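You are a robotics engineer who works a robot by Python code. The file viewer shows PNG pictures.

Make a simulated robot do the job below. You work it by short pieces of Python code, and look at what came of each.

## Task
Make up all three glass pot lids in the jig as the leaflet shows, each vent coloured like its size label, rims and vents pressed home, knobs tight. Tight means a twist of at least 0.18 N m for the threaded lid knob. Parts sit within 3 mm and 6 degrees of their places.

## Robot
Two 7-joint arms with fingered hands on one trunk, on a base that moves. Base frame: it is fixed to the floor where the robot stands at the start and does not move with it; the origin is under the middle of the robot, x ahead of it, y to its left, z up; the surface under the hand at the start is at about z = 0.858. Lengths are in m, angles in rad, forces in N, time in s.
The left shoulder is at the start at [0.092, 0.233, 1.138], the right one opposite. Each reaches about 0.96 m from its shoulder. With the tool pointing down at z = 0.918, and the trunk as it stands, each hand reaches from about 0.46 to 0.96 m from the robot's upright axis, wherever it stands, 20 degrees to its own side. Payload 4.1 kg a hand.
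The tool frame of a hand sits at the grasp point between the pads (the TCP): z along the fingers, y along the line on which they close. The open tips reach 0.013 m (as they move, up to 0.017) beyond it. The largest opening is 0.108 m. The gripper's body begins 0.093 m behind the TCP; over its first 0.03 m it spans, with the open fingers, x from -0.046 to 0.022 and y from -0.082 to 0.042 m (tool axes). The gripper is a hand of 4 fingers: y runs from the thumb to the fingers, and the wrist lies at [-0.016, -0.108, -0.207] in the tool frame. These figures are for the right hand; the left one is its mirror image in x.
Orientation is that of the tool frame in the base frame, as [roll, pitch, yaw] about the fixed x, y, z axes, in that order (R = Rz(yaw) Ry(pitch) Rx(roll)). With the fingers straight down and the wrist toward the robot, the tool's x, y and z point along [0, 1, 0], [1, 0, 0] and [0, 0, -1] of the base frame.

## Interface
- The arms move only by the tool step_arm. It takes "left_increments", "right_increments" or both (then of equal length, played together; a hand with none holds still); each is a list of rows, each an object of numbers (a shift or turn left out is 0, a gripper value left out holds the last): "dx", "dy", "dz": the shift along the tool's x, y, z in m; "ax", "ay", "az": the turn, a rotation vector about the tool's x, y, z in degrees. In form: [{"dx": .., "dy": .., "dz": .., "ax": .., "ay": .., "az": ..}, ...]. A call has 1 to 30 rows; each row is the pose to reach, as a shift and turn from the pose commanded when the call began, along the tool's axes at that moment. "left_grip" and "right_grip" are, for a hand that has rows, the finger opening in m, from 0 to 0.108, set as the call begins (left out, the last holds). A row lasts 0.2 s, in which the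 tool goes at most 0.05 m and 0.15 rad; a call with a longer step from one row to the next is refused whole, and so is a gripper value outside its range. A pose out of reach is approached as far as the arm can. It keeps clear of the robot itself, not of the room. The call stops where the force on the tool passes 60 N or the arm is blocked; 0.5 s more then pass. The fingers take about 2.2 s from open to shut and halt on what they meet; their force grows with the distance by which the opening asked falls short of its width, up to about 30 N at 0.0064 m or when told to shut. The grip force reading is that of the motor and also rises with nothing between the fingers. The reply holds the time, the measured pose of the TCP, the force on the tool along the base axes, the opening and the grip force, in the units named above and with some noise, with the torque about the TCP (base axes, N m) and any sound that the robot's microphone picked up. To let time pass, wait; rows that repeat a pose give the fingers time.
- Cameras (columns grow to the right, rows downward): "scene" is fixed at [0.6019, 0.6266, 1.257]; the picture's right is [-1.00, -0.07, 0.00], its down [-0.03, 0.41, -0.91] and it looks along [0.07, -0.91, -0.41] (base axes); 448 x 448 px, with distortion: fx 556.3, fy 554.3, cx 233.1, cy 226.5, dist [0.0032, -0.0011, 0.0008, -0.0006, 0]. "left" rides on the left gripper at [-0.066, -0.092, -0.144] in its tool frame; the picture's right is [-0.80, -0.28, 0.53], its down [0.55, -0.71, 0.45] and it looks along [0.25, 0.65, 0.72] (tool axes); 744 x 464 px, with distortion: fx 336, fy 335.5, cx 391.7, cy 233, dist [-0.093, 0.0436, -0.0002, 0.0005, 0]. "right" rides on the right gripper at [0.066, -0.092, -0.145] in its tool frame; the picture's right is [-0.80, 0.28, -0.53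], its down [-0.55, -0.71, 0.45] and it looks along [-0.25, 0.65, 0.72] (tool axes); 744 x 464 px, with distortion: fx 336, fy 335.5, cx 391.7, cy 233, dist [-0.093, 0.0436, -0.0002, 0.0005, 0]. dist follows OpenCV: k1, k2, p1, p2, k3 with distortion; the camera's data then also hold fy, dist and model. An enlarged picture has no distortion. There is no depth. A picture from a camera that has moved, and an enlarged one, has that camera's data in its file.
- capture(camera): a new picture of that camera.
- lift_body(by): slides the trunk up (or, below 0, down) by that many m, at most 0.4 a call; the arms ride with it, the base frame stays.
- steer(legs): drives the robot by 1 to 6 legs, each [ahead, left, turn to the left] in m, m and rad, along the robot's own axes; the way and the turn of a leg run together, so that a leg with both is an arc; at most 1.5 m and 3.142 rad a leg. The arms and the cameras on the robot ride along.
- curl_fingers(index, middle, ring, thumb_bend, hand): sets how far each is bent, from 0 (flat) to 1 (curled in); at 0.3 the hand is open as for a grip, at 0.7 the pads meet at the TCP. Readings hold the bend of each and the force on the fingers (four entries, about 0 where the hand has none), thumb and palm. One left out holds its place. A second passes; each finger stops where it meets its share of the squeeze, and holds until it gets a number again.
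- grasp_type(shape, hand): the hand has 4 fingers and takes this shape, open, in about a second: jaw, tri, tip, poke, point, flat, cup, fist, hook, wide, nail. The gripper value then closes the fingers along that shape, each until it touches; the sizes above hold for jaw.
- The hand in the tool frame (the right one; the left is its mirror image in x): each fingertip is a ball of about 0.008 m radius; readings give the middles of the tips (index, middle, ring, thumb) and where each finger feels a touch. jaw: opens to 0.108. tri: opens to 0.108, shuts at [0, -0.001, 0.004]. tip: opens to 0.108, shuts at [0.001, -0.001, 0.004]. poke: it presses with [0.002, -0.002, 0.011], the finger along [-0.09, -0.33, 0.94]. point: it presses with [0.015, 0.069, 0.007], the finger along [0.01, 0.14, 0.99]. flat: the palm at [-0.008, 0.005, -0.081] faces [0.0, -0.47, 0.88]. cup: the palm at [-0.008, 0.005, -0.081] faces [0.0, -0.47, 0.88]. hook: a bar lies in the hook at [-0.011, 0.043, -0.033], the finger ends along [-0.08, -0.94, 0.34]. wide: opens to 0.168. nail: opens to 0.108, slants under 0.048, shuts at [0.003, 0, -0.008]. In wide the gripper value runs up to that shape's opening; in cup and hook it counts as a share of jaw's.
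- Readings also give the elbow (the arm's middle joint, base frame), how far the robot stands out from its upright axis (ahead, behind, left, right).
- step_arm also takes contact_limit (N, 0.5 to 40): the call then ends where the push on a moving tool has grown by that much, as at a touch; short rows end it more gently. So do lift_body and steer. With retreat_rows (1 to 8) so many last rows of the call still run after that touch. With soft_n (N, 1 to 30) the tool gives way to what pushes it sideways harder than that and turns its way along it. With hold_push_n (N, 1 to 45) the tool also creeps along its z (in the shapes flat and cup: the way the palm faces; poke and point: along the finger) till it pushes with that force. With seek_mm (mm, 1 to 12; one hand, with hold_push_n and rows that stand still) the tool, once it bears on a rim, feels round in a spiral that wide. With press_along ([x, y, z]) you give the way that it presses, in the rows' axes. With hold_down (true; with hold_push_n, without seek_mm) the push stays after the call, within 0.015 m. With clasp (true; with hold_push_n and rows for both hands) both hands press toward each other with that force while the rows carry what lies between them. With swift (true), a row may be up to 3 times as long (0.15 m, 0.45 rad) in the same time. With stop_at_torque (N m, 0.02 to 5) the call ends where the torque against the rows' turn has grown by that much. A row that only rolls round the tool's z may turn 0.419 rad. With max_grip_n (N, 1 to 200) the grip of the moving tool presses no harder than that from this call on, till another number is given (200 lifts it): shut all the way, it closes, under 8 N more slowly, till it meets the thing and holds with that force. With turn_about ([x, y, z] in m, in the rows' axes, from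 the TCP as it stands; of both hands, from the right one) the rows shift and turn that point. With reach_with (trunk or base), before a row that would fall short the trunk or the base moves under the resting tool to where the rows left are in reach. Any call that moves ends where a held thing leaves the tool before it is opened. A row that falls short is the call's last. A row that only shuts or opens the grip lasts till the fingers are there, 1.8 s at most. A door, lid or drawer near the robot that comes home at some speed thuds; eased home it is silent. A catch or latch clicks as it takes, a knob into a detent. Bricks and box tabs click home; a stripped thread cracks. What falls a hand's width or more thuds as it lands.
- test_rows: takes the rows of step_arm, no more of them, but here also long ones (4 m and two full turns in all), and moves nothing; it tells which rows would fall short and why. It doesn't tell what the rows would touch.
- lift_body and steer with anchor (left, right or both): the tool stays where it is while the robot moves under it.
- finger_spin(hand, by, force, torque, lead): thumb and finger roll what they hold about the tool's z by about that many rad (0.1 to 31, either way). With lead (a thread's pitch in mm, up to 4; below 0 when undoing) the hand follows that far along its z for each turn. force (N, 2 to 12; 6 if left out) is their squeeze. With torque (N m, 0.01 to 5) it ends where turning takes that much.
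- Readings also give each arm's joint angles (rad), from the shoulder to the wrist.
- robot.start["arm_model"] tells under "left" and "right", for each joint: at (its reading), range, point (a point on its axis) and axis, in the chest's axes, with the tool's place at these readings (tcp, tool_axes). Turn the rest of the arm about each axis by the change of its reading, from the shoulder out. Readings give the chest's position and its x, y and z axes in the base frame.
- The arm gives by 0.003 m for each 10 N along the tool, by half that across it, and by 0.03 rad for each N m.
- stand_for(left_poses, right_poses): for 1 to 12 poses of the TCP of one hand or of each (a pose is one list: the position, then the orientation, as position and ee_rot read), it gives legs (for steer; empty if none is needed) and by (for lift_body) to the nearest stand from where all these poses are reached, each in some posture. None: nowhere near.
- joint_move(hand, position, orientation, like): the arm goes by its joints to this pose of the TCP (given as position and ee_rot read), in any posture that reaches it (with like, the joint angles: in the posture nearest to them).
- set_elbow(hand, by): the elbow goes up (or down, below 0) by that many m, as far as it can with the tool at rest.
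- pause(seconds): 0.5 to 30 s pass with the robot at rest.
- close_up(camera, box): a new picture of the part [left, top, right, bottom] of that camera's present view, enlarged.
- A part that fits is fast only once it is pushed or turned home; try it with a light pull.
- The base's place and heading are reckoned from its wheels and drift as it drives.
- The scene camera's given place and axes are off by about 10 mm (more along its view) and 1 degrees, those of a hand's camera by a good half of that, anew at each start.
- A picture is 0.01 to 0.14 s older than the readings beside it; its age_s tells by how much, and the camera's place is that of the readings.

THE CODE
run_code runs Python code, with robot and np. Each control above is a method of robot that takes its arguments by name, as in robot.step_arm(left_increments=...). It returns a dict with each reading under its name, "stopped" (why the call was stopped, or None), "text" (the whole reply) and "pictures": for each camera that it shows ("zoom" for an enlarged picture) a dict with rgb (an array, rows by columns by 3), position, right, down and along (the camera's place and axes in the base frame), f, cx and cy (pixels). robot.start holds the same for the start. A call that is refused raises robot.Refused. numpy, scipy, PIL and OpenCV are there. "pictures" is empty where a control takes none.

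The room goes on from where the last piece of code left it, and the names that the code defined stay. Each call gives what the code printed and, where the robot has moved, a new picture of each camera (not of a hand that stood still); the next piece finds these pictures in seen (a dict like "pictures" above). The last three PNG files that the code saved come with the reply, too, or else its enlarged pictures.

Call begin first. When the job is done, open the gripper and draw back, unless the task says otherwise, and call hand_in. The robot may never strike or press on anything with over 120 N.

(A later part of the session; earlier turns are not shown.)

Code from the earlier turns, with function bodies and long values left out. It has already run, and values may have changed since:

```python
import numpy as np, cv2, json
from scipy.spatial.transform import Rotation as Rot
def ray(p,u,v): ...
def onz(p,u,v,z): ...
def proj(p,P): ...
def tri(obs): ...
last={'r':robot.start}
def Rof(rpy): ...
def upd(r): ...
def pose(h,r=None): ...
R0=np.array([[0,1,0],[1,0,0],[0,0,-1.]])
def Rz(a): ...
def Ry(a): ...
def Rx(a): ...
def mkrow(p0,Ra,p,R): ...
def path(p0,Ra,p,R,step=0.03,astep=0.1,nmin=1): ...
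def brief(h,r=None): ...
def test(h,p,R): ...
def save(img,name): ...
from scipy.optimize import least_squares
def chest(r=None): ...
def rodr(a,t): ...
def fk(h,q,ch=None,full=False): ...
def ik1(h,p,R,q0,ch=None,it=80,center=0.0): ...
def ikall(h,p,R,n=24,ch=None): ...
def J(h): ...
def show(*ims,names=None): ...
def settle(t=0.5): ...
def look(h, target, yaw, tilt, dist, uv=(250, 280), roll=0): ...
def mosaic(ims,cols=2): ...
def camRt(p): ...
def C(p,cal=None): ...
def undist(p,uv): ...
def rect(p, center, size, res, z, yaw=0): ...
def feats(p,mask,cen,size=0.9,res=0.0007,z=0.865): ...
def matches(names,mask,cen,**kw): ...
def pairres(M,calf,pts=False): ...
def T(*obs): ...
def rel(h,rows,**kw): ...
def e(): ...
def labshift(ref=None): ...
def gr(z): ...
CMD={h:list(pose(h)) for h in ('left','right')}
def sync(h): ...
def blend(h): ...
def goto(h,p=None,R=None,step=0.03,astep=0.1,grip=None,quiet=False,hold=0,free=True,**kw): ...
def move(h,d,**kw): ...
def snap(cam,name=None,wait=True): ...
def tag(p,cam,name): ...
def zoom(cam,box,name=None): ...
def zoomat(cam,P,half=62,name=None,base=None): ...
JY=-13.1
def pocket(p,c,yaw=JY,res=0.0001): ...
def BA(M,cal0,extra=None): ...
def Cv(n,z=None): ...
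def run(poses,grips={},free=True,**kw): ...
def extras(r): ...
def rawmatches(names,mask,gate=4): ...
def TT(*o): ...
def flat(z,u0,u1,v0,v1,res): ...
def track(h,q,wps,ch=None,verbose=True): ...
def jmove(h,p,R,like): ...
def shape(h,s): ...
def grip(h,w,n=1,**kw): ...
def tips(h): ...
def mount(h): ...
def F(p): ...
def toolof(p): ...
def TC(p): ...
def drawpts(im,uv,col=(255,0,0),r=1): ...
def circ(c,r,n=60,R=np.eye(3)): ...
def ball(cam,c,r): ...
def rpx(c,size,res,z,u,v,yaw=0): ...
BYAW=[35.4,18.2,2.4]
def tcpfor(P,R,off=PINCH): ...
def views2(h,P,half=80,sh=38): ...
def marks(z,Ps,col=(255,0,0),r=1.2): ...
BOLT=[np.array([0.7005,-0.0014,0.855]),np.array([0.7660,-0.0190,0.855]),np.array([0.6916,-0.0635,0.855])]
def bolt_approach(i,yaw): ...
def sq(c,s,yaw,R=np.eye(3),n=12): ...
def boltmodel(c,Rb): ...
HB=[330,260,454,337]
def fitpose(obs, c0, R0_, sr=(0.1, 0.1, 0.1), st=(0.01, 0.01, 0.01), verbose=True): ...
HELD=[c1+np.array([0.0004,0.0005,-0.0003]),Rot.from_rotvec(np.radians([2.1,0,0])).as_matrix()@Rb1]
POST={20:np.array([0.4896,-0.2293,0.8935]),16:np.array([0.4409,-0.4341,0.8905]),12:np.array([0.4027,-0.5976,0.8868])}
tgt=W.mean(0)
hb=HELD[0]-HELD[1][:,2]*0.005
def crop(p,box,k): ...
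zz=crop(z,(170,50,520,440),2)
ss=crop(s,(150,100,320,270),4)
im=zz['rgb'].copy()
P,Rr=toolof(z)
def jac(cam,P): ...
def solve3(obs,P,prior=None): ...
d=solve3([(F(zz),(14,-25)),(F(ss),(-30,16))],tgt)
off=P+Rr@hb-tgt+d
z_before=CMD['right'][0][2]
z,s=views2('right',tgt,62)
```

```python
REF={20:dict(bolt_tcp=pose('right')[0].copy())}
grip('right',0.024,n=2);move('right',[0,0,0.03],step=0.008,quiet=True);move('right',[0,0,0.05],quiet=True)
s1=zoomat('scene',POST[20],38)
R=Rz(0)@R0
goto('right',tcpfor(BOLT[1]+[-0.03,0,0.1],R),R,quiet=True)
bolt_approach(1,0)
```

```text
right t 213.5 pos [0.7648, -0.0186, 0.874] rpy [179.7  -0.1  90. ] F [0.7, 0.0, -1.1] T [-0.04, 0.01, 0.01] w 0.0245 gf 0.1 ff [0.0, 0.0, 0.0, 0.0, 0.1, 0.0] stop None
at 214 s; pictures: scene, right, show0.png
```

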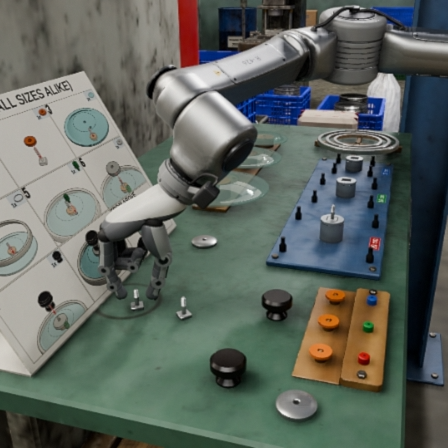

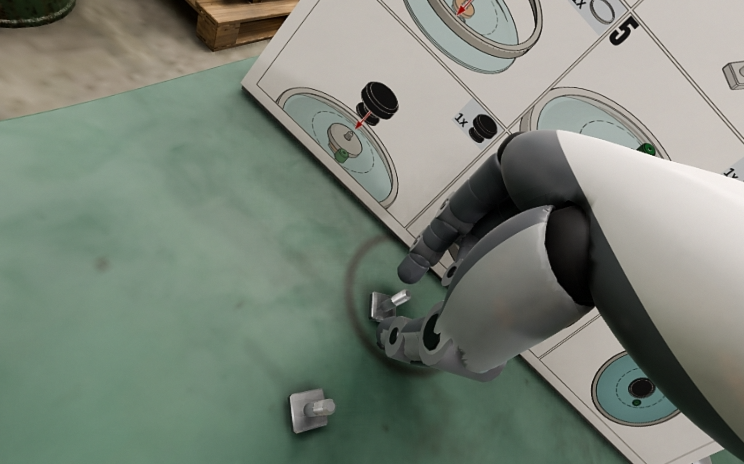

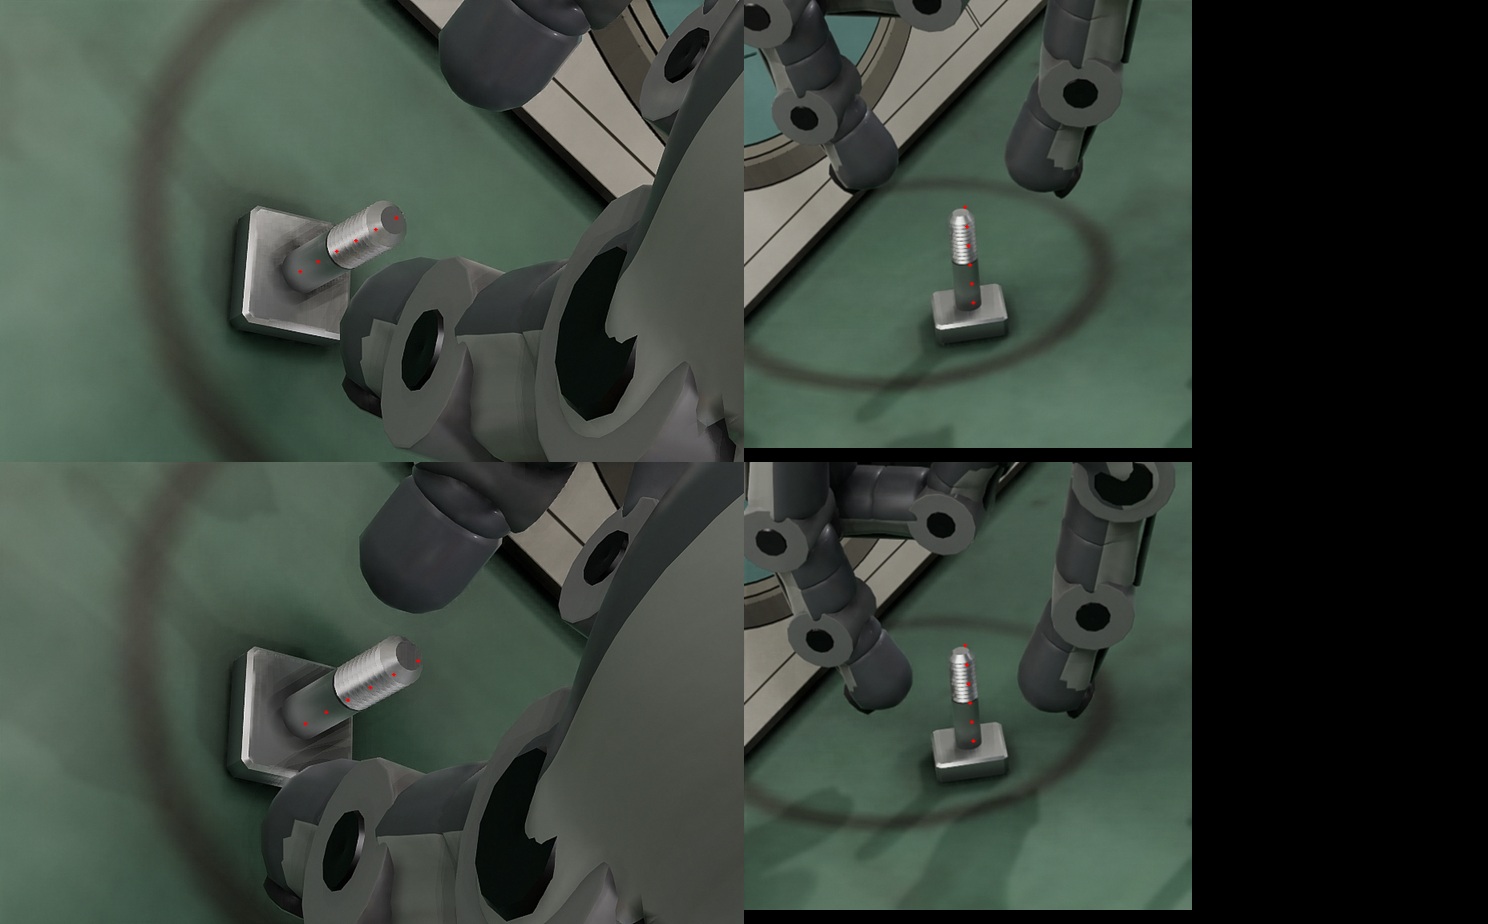

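```python
HC=np.array([0.0012,0.0017,0.0193])
def bolt_carry(i,yaw0,size):
    za=zoom('right',HB)
    grip('right',0.0,n=3,max_grip_n=8);settle();brief('right')
    move('right',[0,0,0.03],step=0.006,quiet=True);zb=zoom('right',HB)
    move('right',[-0.03,0,0.06],quiet=True)
    yaw=yaw0+(-13.25-BYAW[i]);R=Rz(yaw)@R0
    hb=HC+[0,0,0.005]
    goto('right',tcpfor(POST[size]+[0,0,0.06],R,hb),R,quiet=True)
    goto('right',tcpfor(POST[size]+[0,0,0.015],R,hb),R,step=0.01,quiet=True)
    goto('right',tcpfor(POST[size]+[0,0,0.004],R,hb),R,step=0.003,contact_limit=2)
    return za,zb
def boltlook(size):
    z,s=views2('right',POST[size],62)
    zz=crop(z,(170,50,520,440),2);ss=crop(s,(144,110,304,270),4)
    return zz,ss
za,zb=bolt_carry(1,0,16)
zz,ss=boltlook(16)
show(mosaic([za,zb]),mosaic([zz,ss]))
```

```text
right t 216.6 pos [0.7635, -0.0192, 0.8755] rpy [179.7  -0.1  90. ] F [0.0, -0.54, 0.24] T [0.01, -0.02, -0.01] w 0.003 gf 8.3 ff [7.4, 0.0, 0.1, 0.0, 7.3, 0.1] stop None
right t 226.3 pos [0.439, -0.4345, 0.9196] rpy [180.   -0.2  58.7] F [0.1, -0.6, 0.0] T [-0.01, 0.01, 0.01] w 0.0026 gf 8.3 ff [6.9, 0.0, 0.0, 0.1, 6.8, 0.0] stop None
at 227 s; pictures: scene, right, show0.png, show1.png
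```

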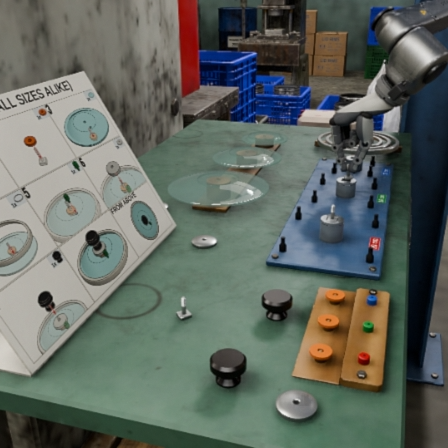

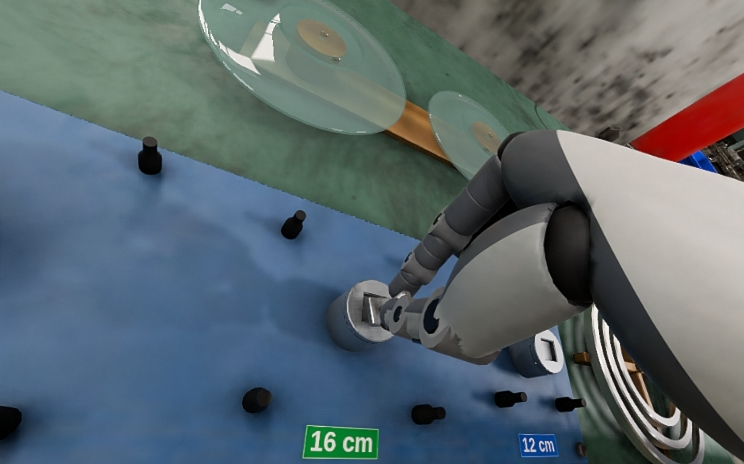

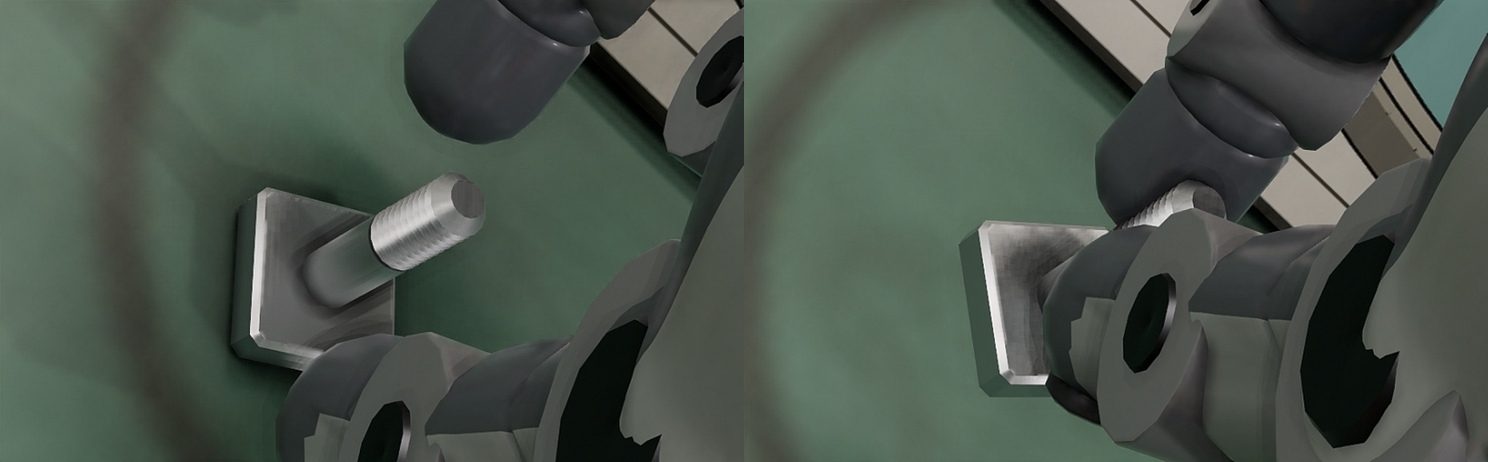

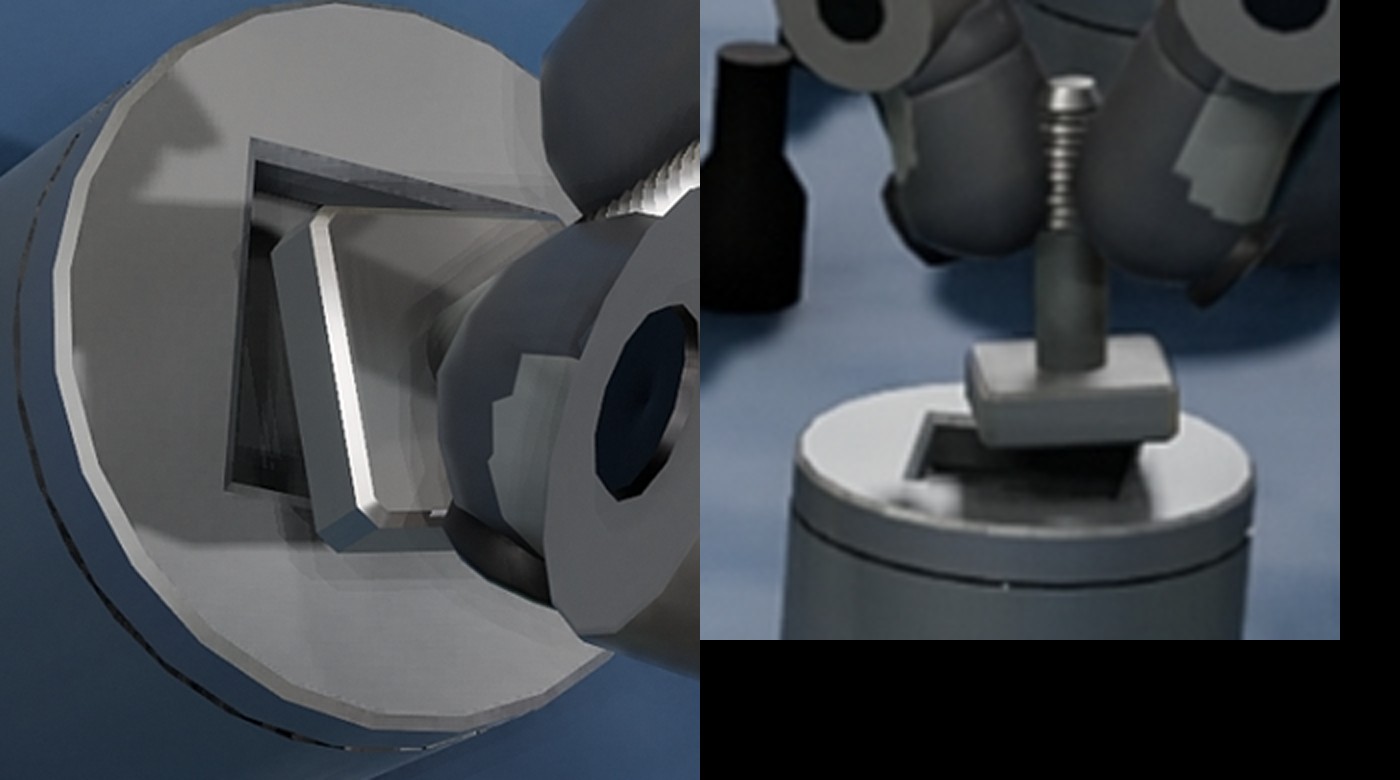

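```python
def resid(cam,c,R,m,uv,o=np.zeros(2)):
    m=np.array(m,float)
    if m.ndim==1: return list(proj(cam,c+R@m)+o-uv)
    a,b=proj(cam,c+m@R.T)+o;d=(b-a)/np.linalg.norm(b-a);return [d[0]*(uv[1]-a[1])-d[1]*(uv[0]-a[0])]
def joint(cams,obsA,obsB,cA,RA,cB,RB,stA=(0.003,0.003,0.001),srA=(0.1,0.1,0.3),stB=(0.002,0.002,0.002),sig=2.0):
    # A: held part (6 dof), B: fixed target (3 dof); cameras after the first get a free image offset
    def un(x): return cA+x[:3],Rot.from_rotvec(x[3:6]).as_matrix()@RA,cB+x[6:9],np.r_[0,0,x[9:]*1e4].reshape(-1,2)
    def f(x):
        a,Ra,b,o=un(x);r=[]
        for k,m,uv in obsA: r+=resid(cams[k],a,Ra,m,uv,o[k])
        for k,m,uv in obsB: r+=resid(cams[k],b,RB,m,uv,o[k])
        return np.r_[np.array(r)/sig,x[:3]/stA,x[3:6]/srA,x[6:9]/stB]
    s=least_squares(f,np.zeros(9+2*(len(cams)-1)),x_scale=0.001,loss='soft_l1');a,Ra,b,o=un(s.x)
    print('  A shift',(s.x[:3]*1000).round(2),'rot',np.degrees(s.x[3:6]).round(1),'B shift',(s.x[6:9]*1000).round(2),'offs',o.round(0).tolist(),'\n  res',(s.fun[:-9]*sig).round(0))
    return a,Ra,b,o
def LY(y,z): return ([-0.008,y,z],[0.008,y,z])
def LX(x,z): return ([x,-0.008,z],[x,0.008,z])
hp=0.00923
P,Rr=toolof(zz);cams=[F(zz),F(ss)]
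obsA=[(0,LY(.0072,0),(329,215)),(0,LY(.0072,0),(376,500)),(0,LY(.008,-.0008),(311,225)),(0,LY(.008,-.0008),(356,503)),(0,LY(.008,-.0042),(273,255)),(0,LY(.008,-.0042),(320,532)),
 (0,LX(-.0072,0),(385,512)),(0,LX(-.0072,0),(430,511)),(0,LX(-.008,-.0042),(338,552)),(0,LX(-.008,-.0042),(445,548)),(0,LX(.0072,0),(335,210)),(0,LX(.0072,0),(530,220)),
 (1,[0,0,.0245],(372,80)),(1,([0,0,0],[0,0,.02]),(371,360)),(1,LY(.008,-.0045),(300,447)),(1,LY(.008,-.0045),(465,440)),(1,LY(-.0072,0),(285,341)),(1,LY(-.0072,0),(445,335))]
obsB=[(0,[hp,hp,0],(251,138)),(0,[-hp,hp,0],(225,489)),(0,LX(hp,0),(540,213)),(1,[hp,-hp,0],(225,412)),(1,[hp,hp,0],(202,480)),(1,[-hp,hp,0],(417,497))]
JY=-13.25
a,Ra,b,o=joint(cams,obsA,obsB,P+Rr@HC,Rz(JY),POST[16],Rz(JY))
print('bottom - pocket',(a-Ra[:,2]*0.005-b)*1000)
def ov(p,cam,pts,o=np.zeros(2),r=1):
    im=p['rgb'].copy();drawpts(im,proj(cam,pts)+o,r=r);return im
m=np.vstack([boltmodel(a,Ra),sq(b,0.01846,JY)])
show(mosaic([ov(zz,cams[0],m),ov(ss,cams[1],m,o[1])]))
```

```text
A shift [-2.47  0.89 -0.39] rot [ 2.3  3.1 12.7] B shift [0.49 0.21 0.59] offs [[0.0, 0.0], [4.0, -6.0]] 
  res [-0. -2.  3.  1. -1.  0. -3. -4.  1.  0.  8.  1.  2. -2.  2. -0.  1.  0.  0.  0. -1. -0.  3. -2. -0. -2. -3.  0.  8.  4.]
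bottom - pocket [-3.2341  0.9334  3.351 ]
at 227 s; pictures: show0.png
```

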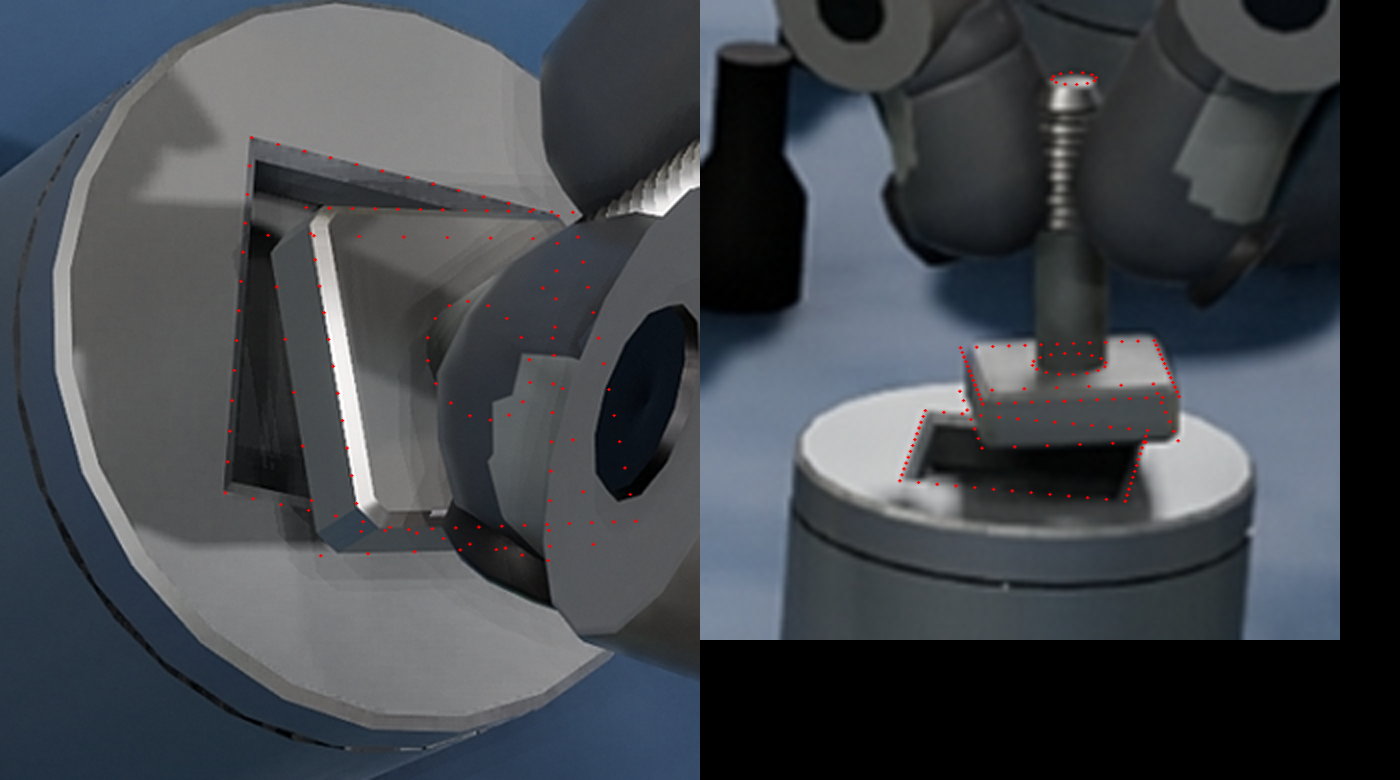

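```python
def correct(h,a,Ra,a_des,R_des,**kw):
    # move the hand so that the held part goes from (a,Ra) to (a_des,R_des); a is given in the frame of the last picture
    dR=R_des@Ra.T;Pm=last['Pm']
    newP=CMD[h][0]+(a_des+dR@(Pm-a))-Pm
    return goto(h,newP,dR@CMD[h][1],**kw)
last['Pm']=P
correct('right',a,Ra,b+[0,0,0.0065],Rz(JY),step=0.002,astep=0.05)
zz,ss=boltlook(16)
show(mosaic([zz,ss]))
```

```text
right t 228.3 pos [0.4406, -0.4322, 0.9192] rpy [175.9  -0.2  46.2] F [0.5, -0.9, -0.8] T [-0.02, -0.02, -0.01] w 0.0023 gf 8.2 ff [6.9, 0.1, 0.0, 0.1, 6.8, 0.0] stop None
at 229 s; pictures: scene, right, show0.png
```

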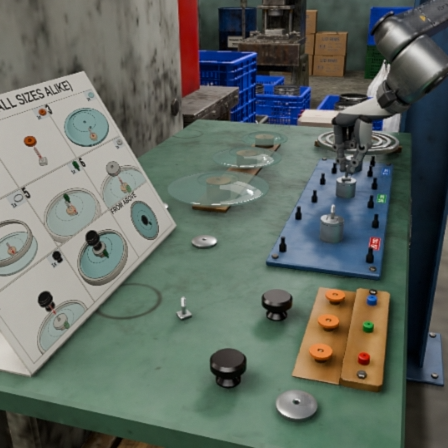

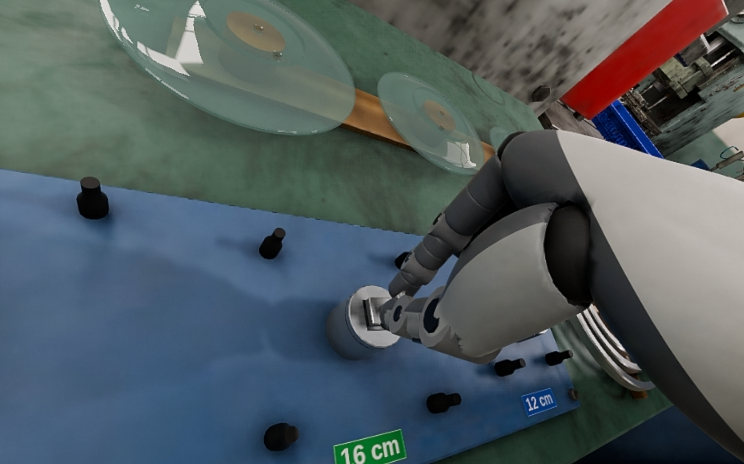

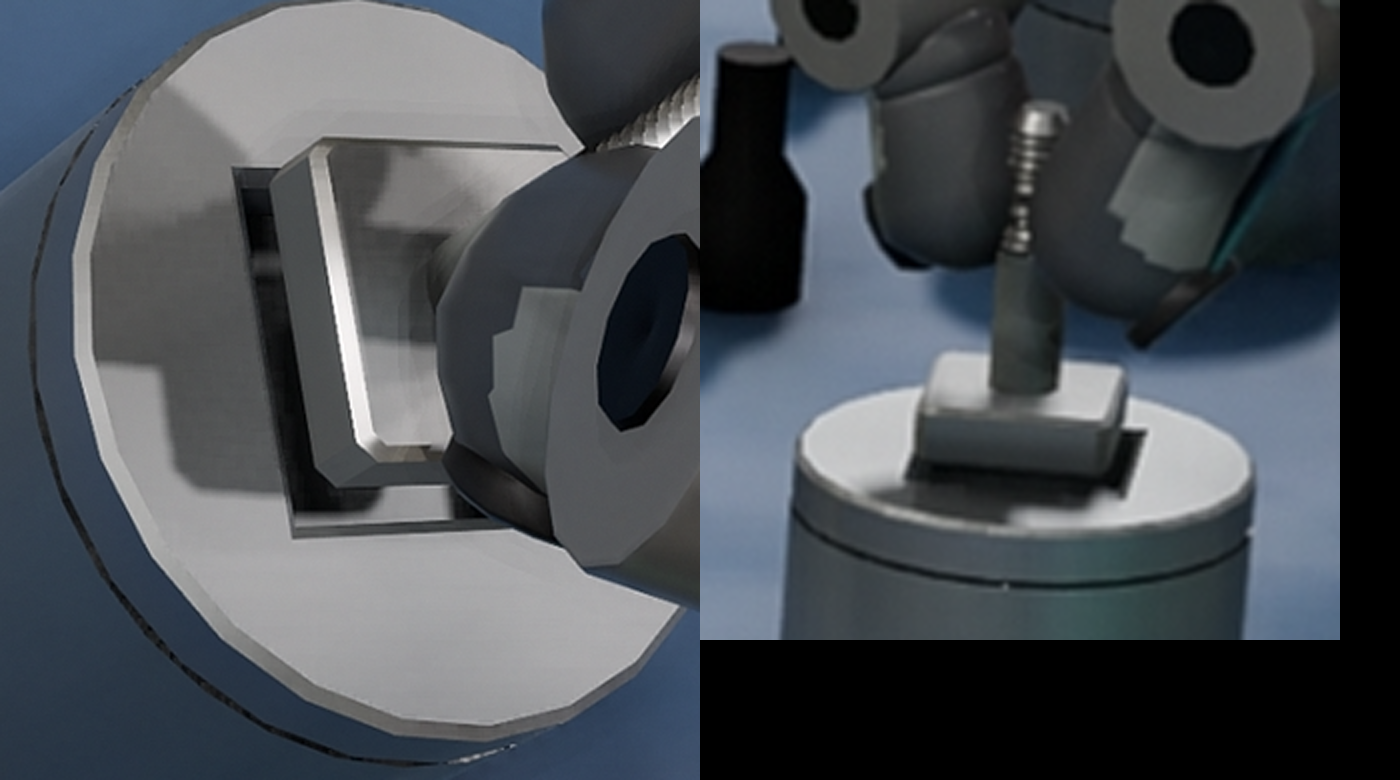

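```python
z_before=CMD['right'][0][2]
r=move('right',[-0.0004,0,-0.009],step=0.0007,contact_limit=3,free=False)
settle();brief('right');print(z_before-pose('right')[0][2])
zz,ss=boltlook(16)
show(mosaic([zz,ss]))
```

```text
! ["stopped in row 13 (right hand): the force on the tool changed by as much as was asked; the commanded pose now lies on the row's line, as far along as the tool got"]
right t 232.0 pos [0.4408, -0.4345, 0.9109] rpy [175.9  -0.2  46.2] F [-0.2, 0.0, -0.1] T [-0.03, 0.0, 0.0] w 0.0034 gf 8.4 ff [7.0, 0.1, 0.0, 0.1, 7.2, 0.1] stop stopped in row 13 (right hand): the force on the tool changed by as much as was asked; the commanded pose now lies on the row's line, as far along as the tool got
right t 232.5 pos [0.4408, -0.4346, 0.9109] rpy [175.9  -0.2  46.2] F [0.28, 0.1, 1.04] T [0.01, -0.02, 0.0] w 0.0033 gf 8.1 ff [7.0, 0.0, 0.0, 0.0, 7.2, 0.1] stop None
0.0064420277278586235
at 233 s; pictures: scene, right, show0.png
```

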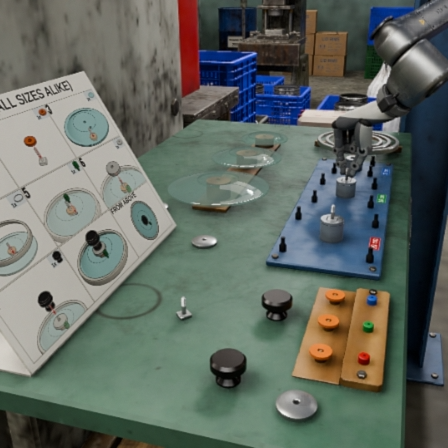

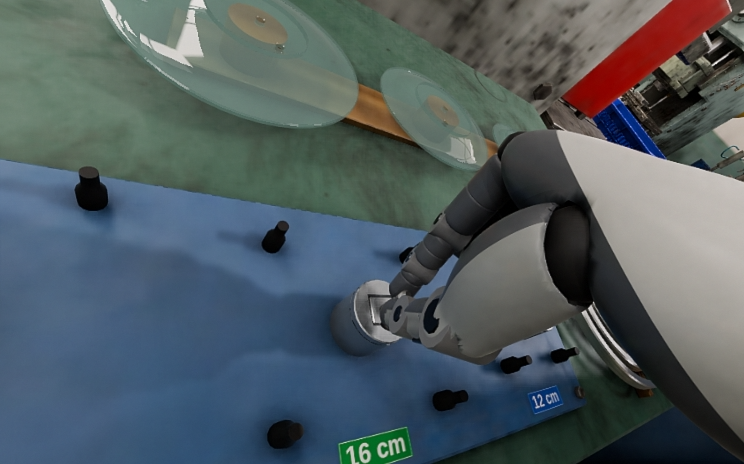

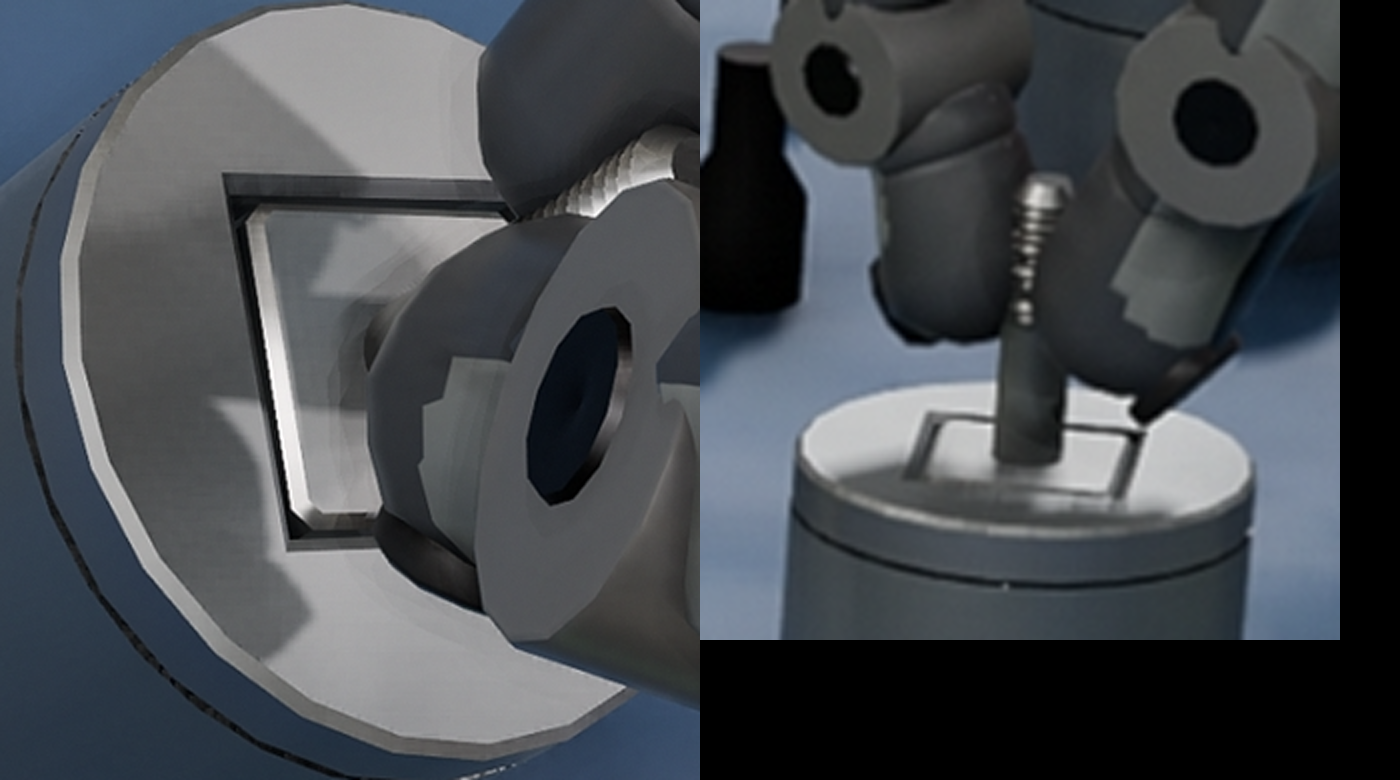

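```python
POST[16]=b.copy();POST[20]=np.array([0.4897,-0.2288,0.895])
grip('right',0.024,n=2);move('right',[0,0,0.03],step=0.008,quiet=True);move('right',[0,0,0.06],quiet=True)
R=Rz(15)@R0
goto('right',tcpfor(BOLT[0]+[-0.03,0,0.12],R),R,quiet=True)
bolt_approach(0,15)
```

```text
right t 246.3 pos [0.7017, -0.0031, 0.8733] rpy [-179.6   -0.2  105.1] F [-0.6, 0.1, 0.1] T [-0.01, -0.03, -0.02] w 0.027 gf 0.0 ff [0.1, 0.0, 0.0, 0.0, 0.0, 0.0] stop None
at 247 s; pictures: scene, right, show0.png
```

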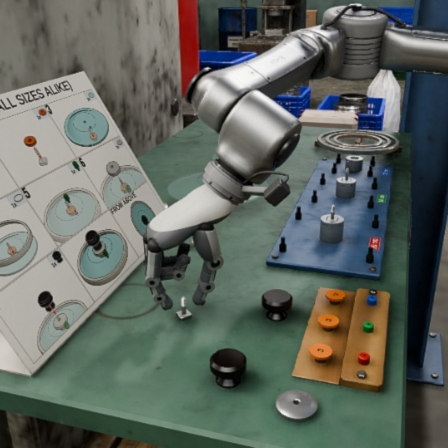

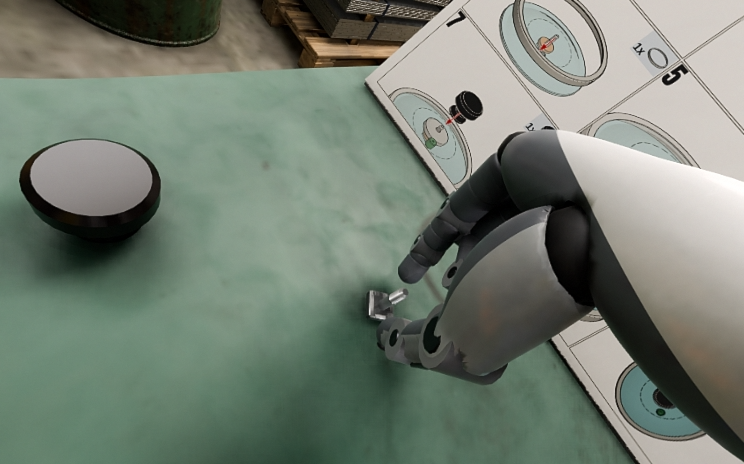

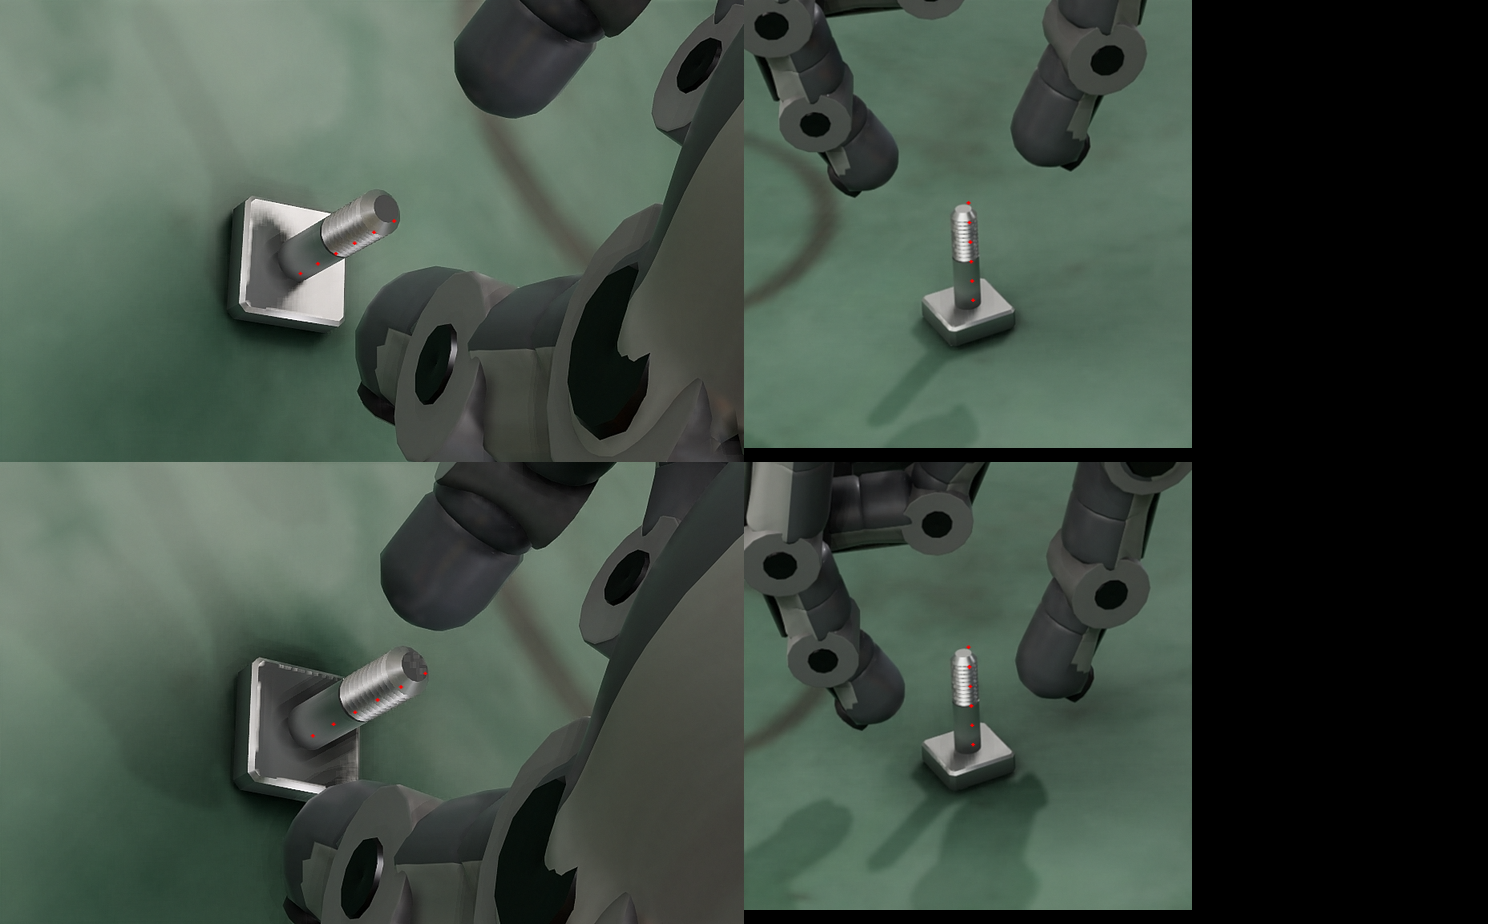

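```python
za=zoom('right',HB)
move('right',CMD['right'][1]@[0.0012,0.0003,0]);settle()
zb=zoom('right',HB)
im=zb['rgb'].copy();drawpts(im,[(465,206)],r=2);im0=za['rgb'].copy();drawpts(im0,[(465,206)],r=2)
show(mosaic([im0,im]))
```

```text
right t 247.2 pos [0.7016, -0.0026, 0.8731] rpy [-179.6   -0.2  105.1] F [-0.2, 0.0, 0.4] T [0.05, 0.0, -0.02] w 0.027 gf 0.1 ff [0.1, 0.1, 0.0, 0.1, 0.0, 0.1] stop None
at 248 s; pictures: scene, show0.png
```

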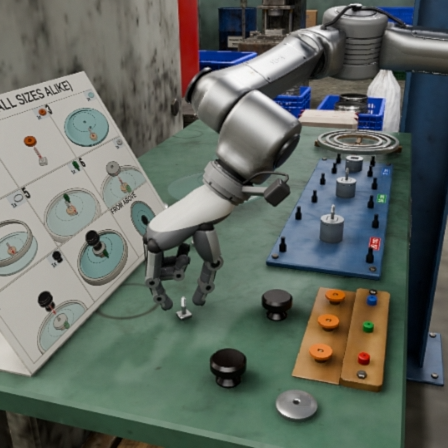

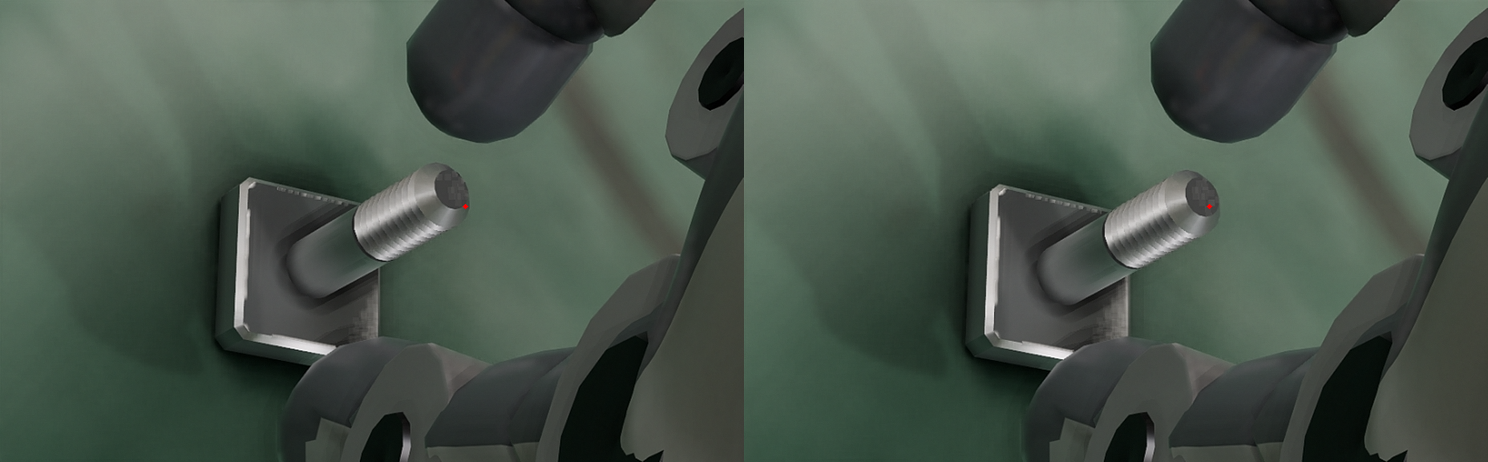

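```python
move('right',CMD['right'][1]@[0.001,0.0005,0],quiet=True);settle()
POST[12]=np.array([0.4030,-0.5980,0.888])
za,zb=bolt_carry(0,15,12)
zz,ss=boltlook(12)
show(mosaic([za,zb]),mosaic([zz,ss]))
```

```text
right t 251.5 pos [0.7003, -0.0009, 0.8753] rpy [-179.6   -0.2  105.1] F [-0.08, 0.18, 0.21] T [0.01, 0.03, -0.04] w 0.0017 gf 8.2 ff [7.5, 0.0, 0.0, 0.0, 7.6, 0.1] stop None
right t 262.7 pos [0.401, -0.5988, 0.9155] rpy [180.    0.2  56.1] F [0.3, -0.2, 0.1] T [-0.02, 0.02, -0.02] w 0.0009 gf 7.8 ff [7.7, 0.0, 0.1, 0.0, 7.8, 0.1] stop None
at 263 s; pictures: scene, right, show0.png, show1.png
```

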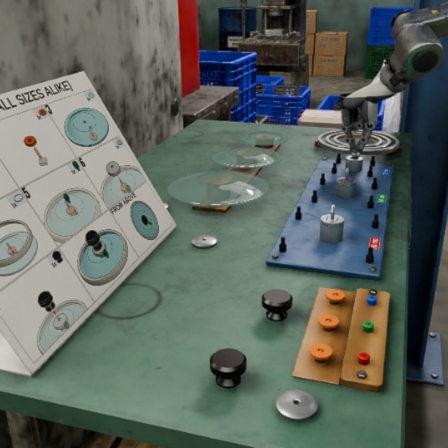

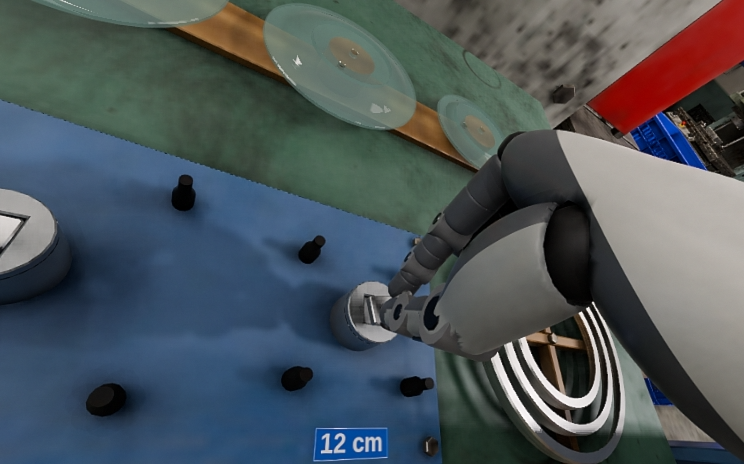

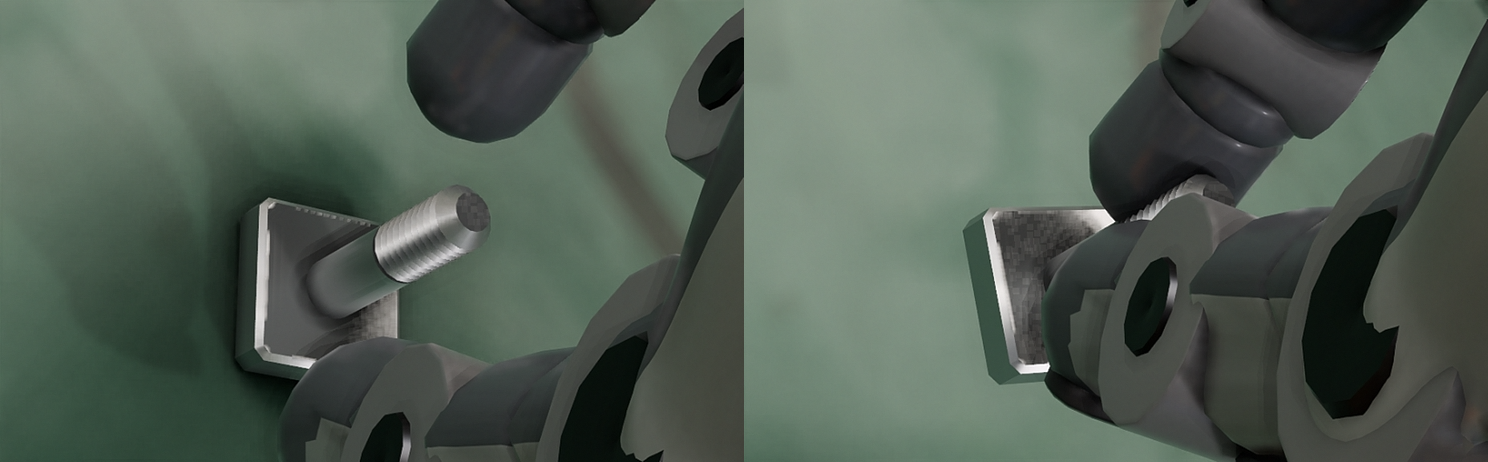

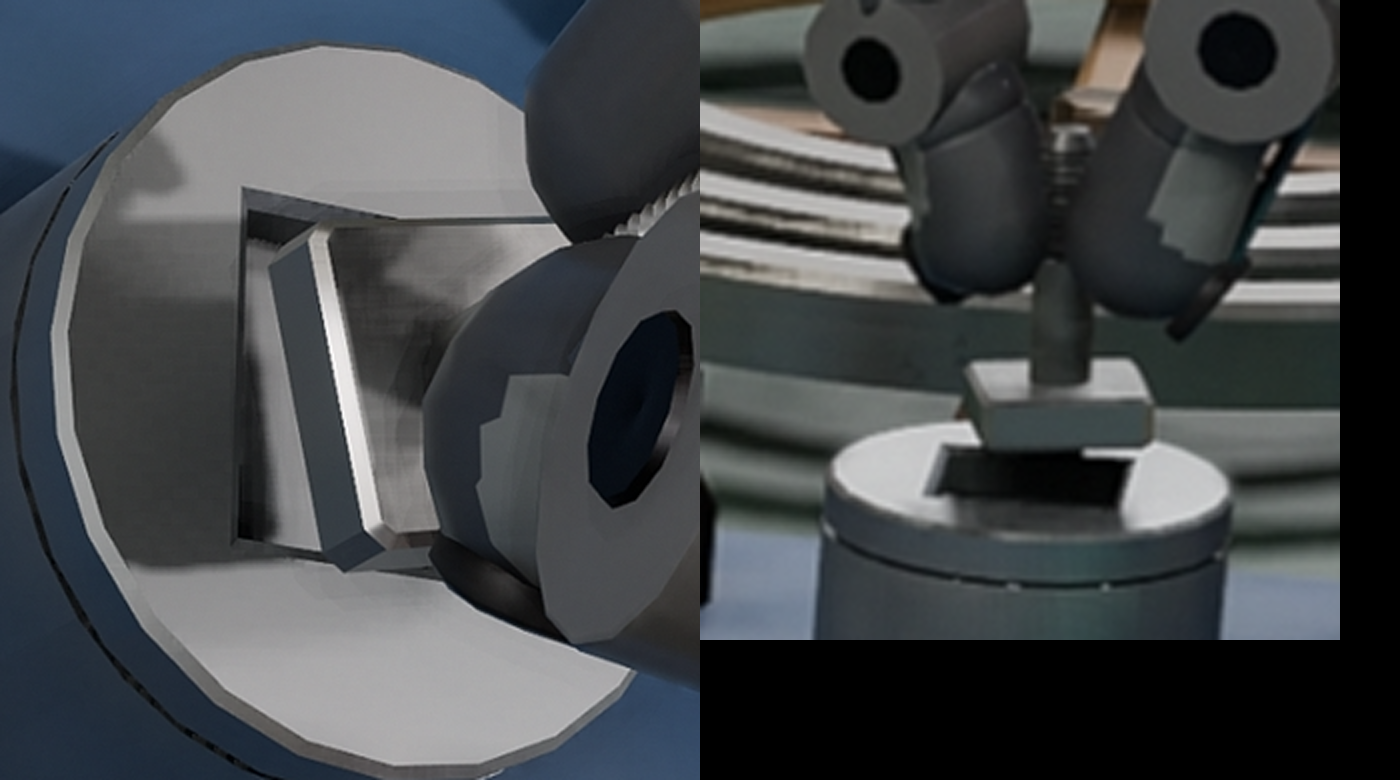

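```python
P,Rr=toolof(zz);cams=[F(zz),F(ss)];last['Pm']=P
obsA=[(0,LY(.0072,0),(328,232)),(0,LY(.0072,0),(383,522)),(0,LY(.008,-.0008),(309,242)),(0,LY(.008,-.0008),(363,528)),(0,LY(.008,-.0042),(270,270)),(0,LY(.008,-.0042),(326,552)),
 (0,LX(-.0072,0),(393,534)),(0,LX(-.0072,0),(432,531)),(0,LX(-.008,-.0042),(346,573)),(0,LX(-.008,-.0042),(425,567)),(0,LX(.0072,0),(335,228)),(0,LX(.0072,0),(540,223)),
 (1,[0,0,.0245],(369,130)),(1,([0,0,0],[0,0,.02]),(360,378)),(1,LY(.008,-.0045),(300,450)),(1,LY(.008,-.0045),(445,446)),(1,LY(-.0072,0),(280,362)),(1,LY(-.0072,0),(425,359))]
obsB=[(0,[hp,hp,0],(243,186)),(0,[-hp,hp,0],(232,545)),(0,LX(hp,0),(395,218)),(1,[hp,-hp,0],(241,444)),(1,[hp,hp,0],(221,497)),(1,[-hp,hp,0],(419,512))]
a,Ra,b,o=joint(cams,obsA,obsB,P+Rr@HC,Rz(JY),POST[12],Rz(JY))
print('bottom - pocket',(a-Ra[:,2]*0.005-b)*1000)
m=np.vstack([boltmodel(a,Ra),sq(b,0.01846,JY)])
i1=mosaic([ov(zz,cams[0],m),ov(ss,cams[1],m,o[1])])
correct('right',a,Ra,b+[0,0,0.0065],Rz(JY),step=0.002,astep=0.05)
zz,ss=boltlook(12)
show(cv2.resize(i1,None,fx=0.7,fy=0.7,interpolation=cv2.INTER_AREA),mosaic([zz,ss]))
```

```text
A shift [-1.97  0.92  1.02] rot [ 1.9  1.7 12.8] B shift [-0.5  -1.03 -0.97] offs [[0.0, 0.0], [7.0, 3.0]] 
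  res [ 1. -3.  3.  1. -1. -0. -3. -4.  1. -1.  5.  2.  2. -4.  1.  0.  2. -0.  0. -0. -1. -0.  4. -1. -1. -1. -0.  0.  0.  1.]
bottom - pocket [-1.8699  1.7622  5.044 ]
right t 264.7 pos [0.4026, -0.5975, 0.9107] rpy [177.4   0.2  43.5] F [0.4, 0.5, -0.9] T [0.0, 0.01, 0.02] w 0.0003 gf 8.0 ff [7.3, 0.1, 0.0, 0.1, 7.3, 0.1] stop None
at 265 s; pictures: scene, right, show0.png, show1.png
```

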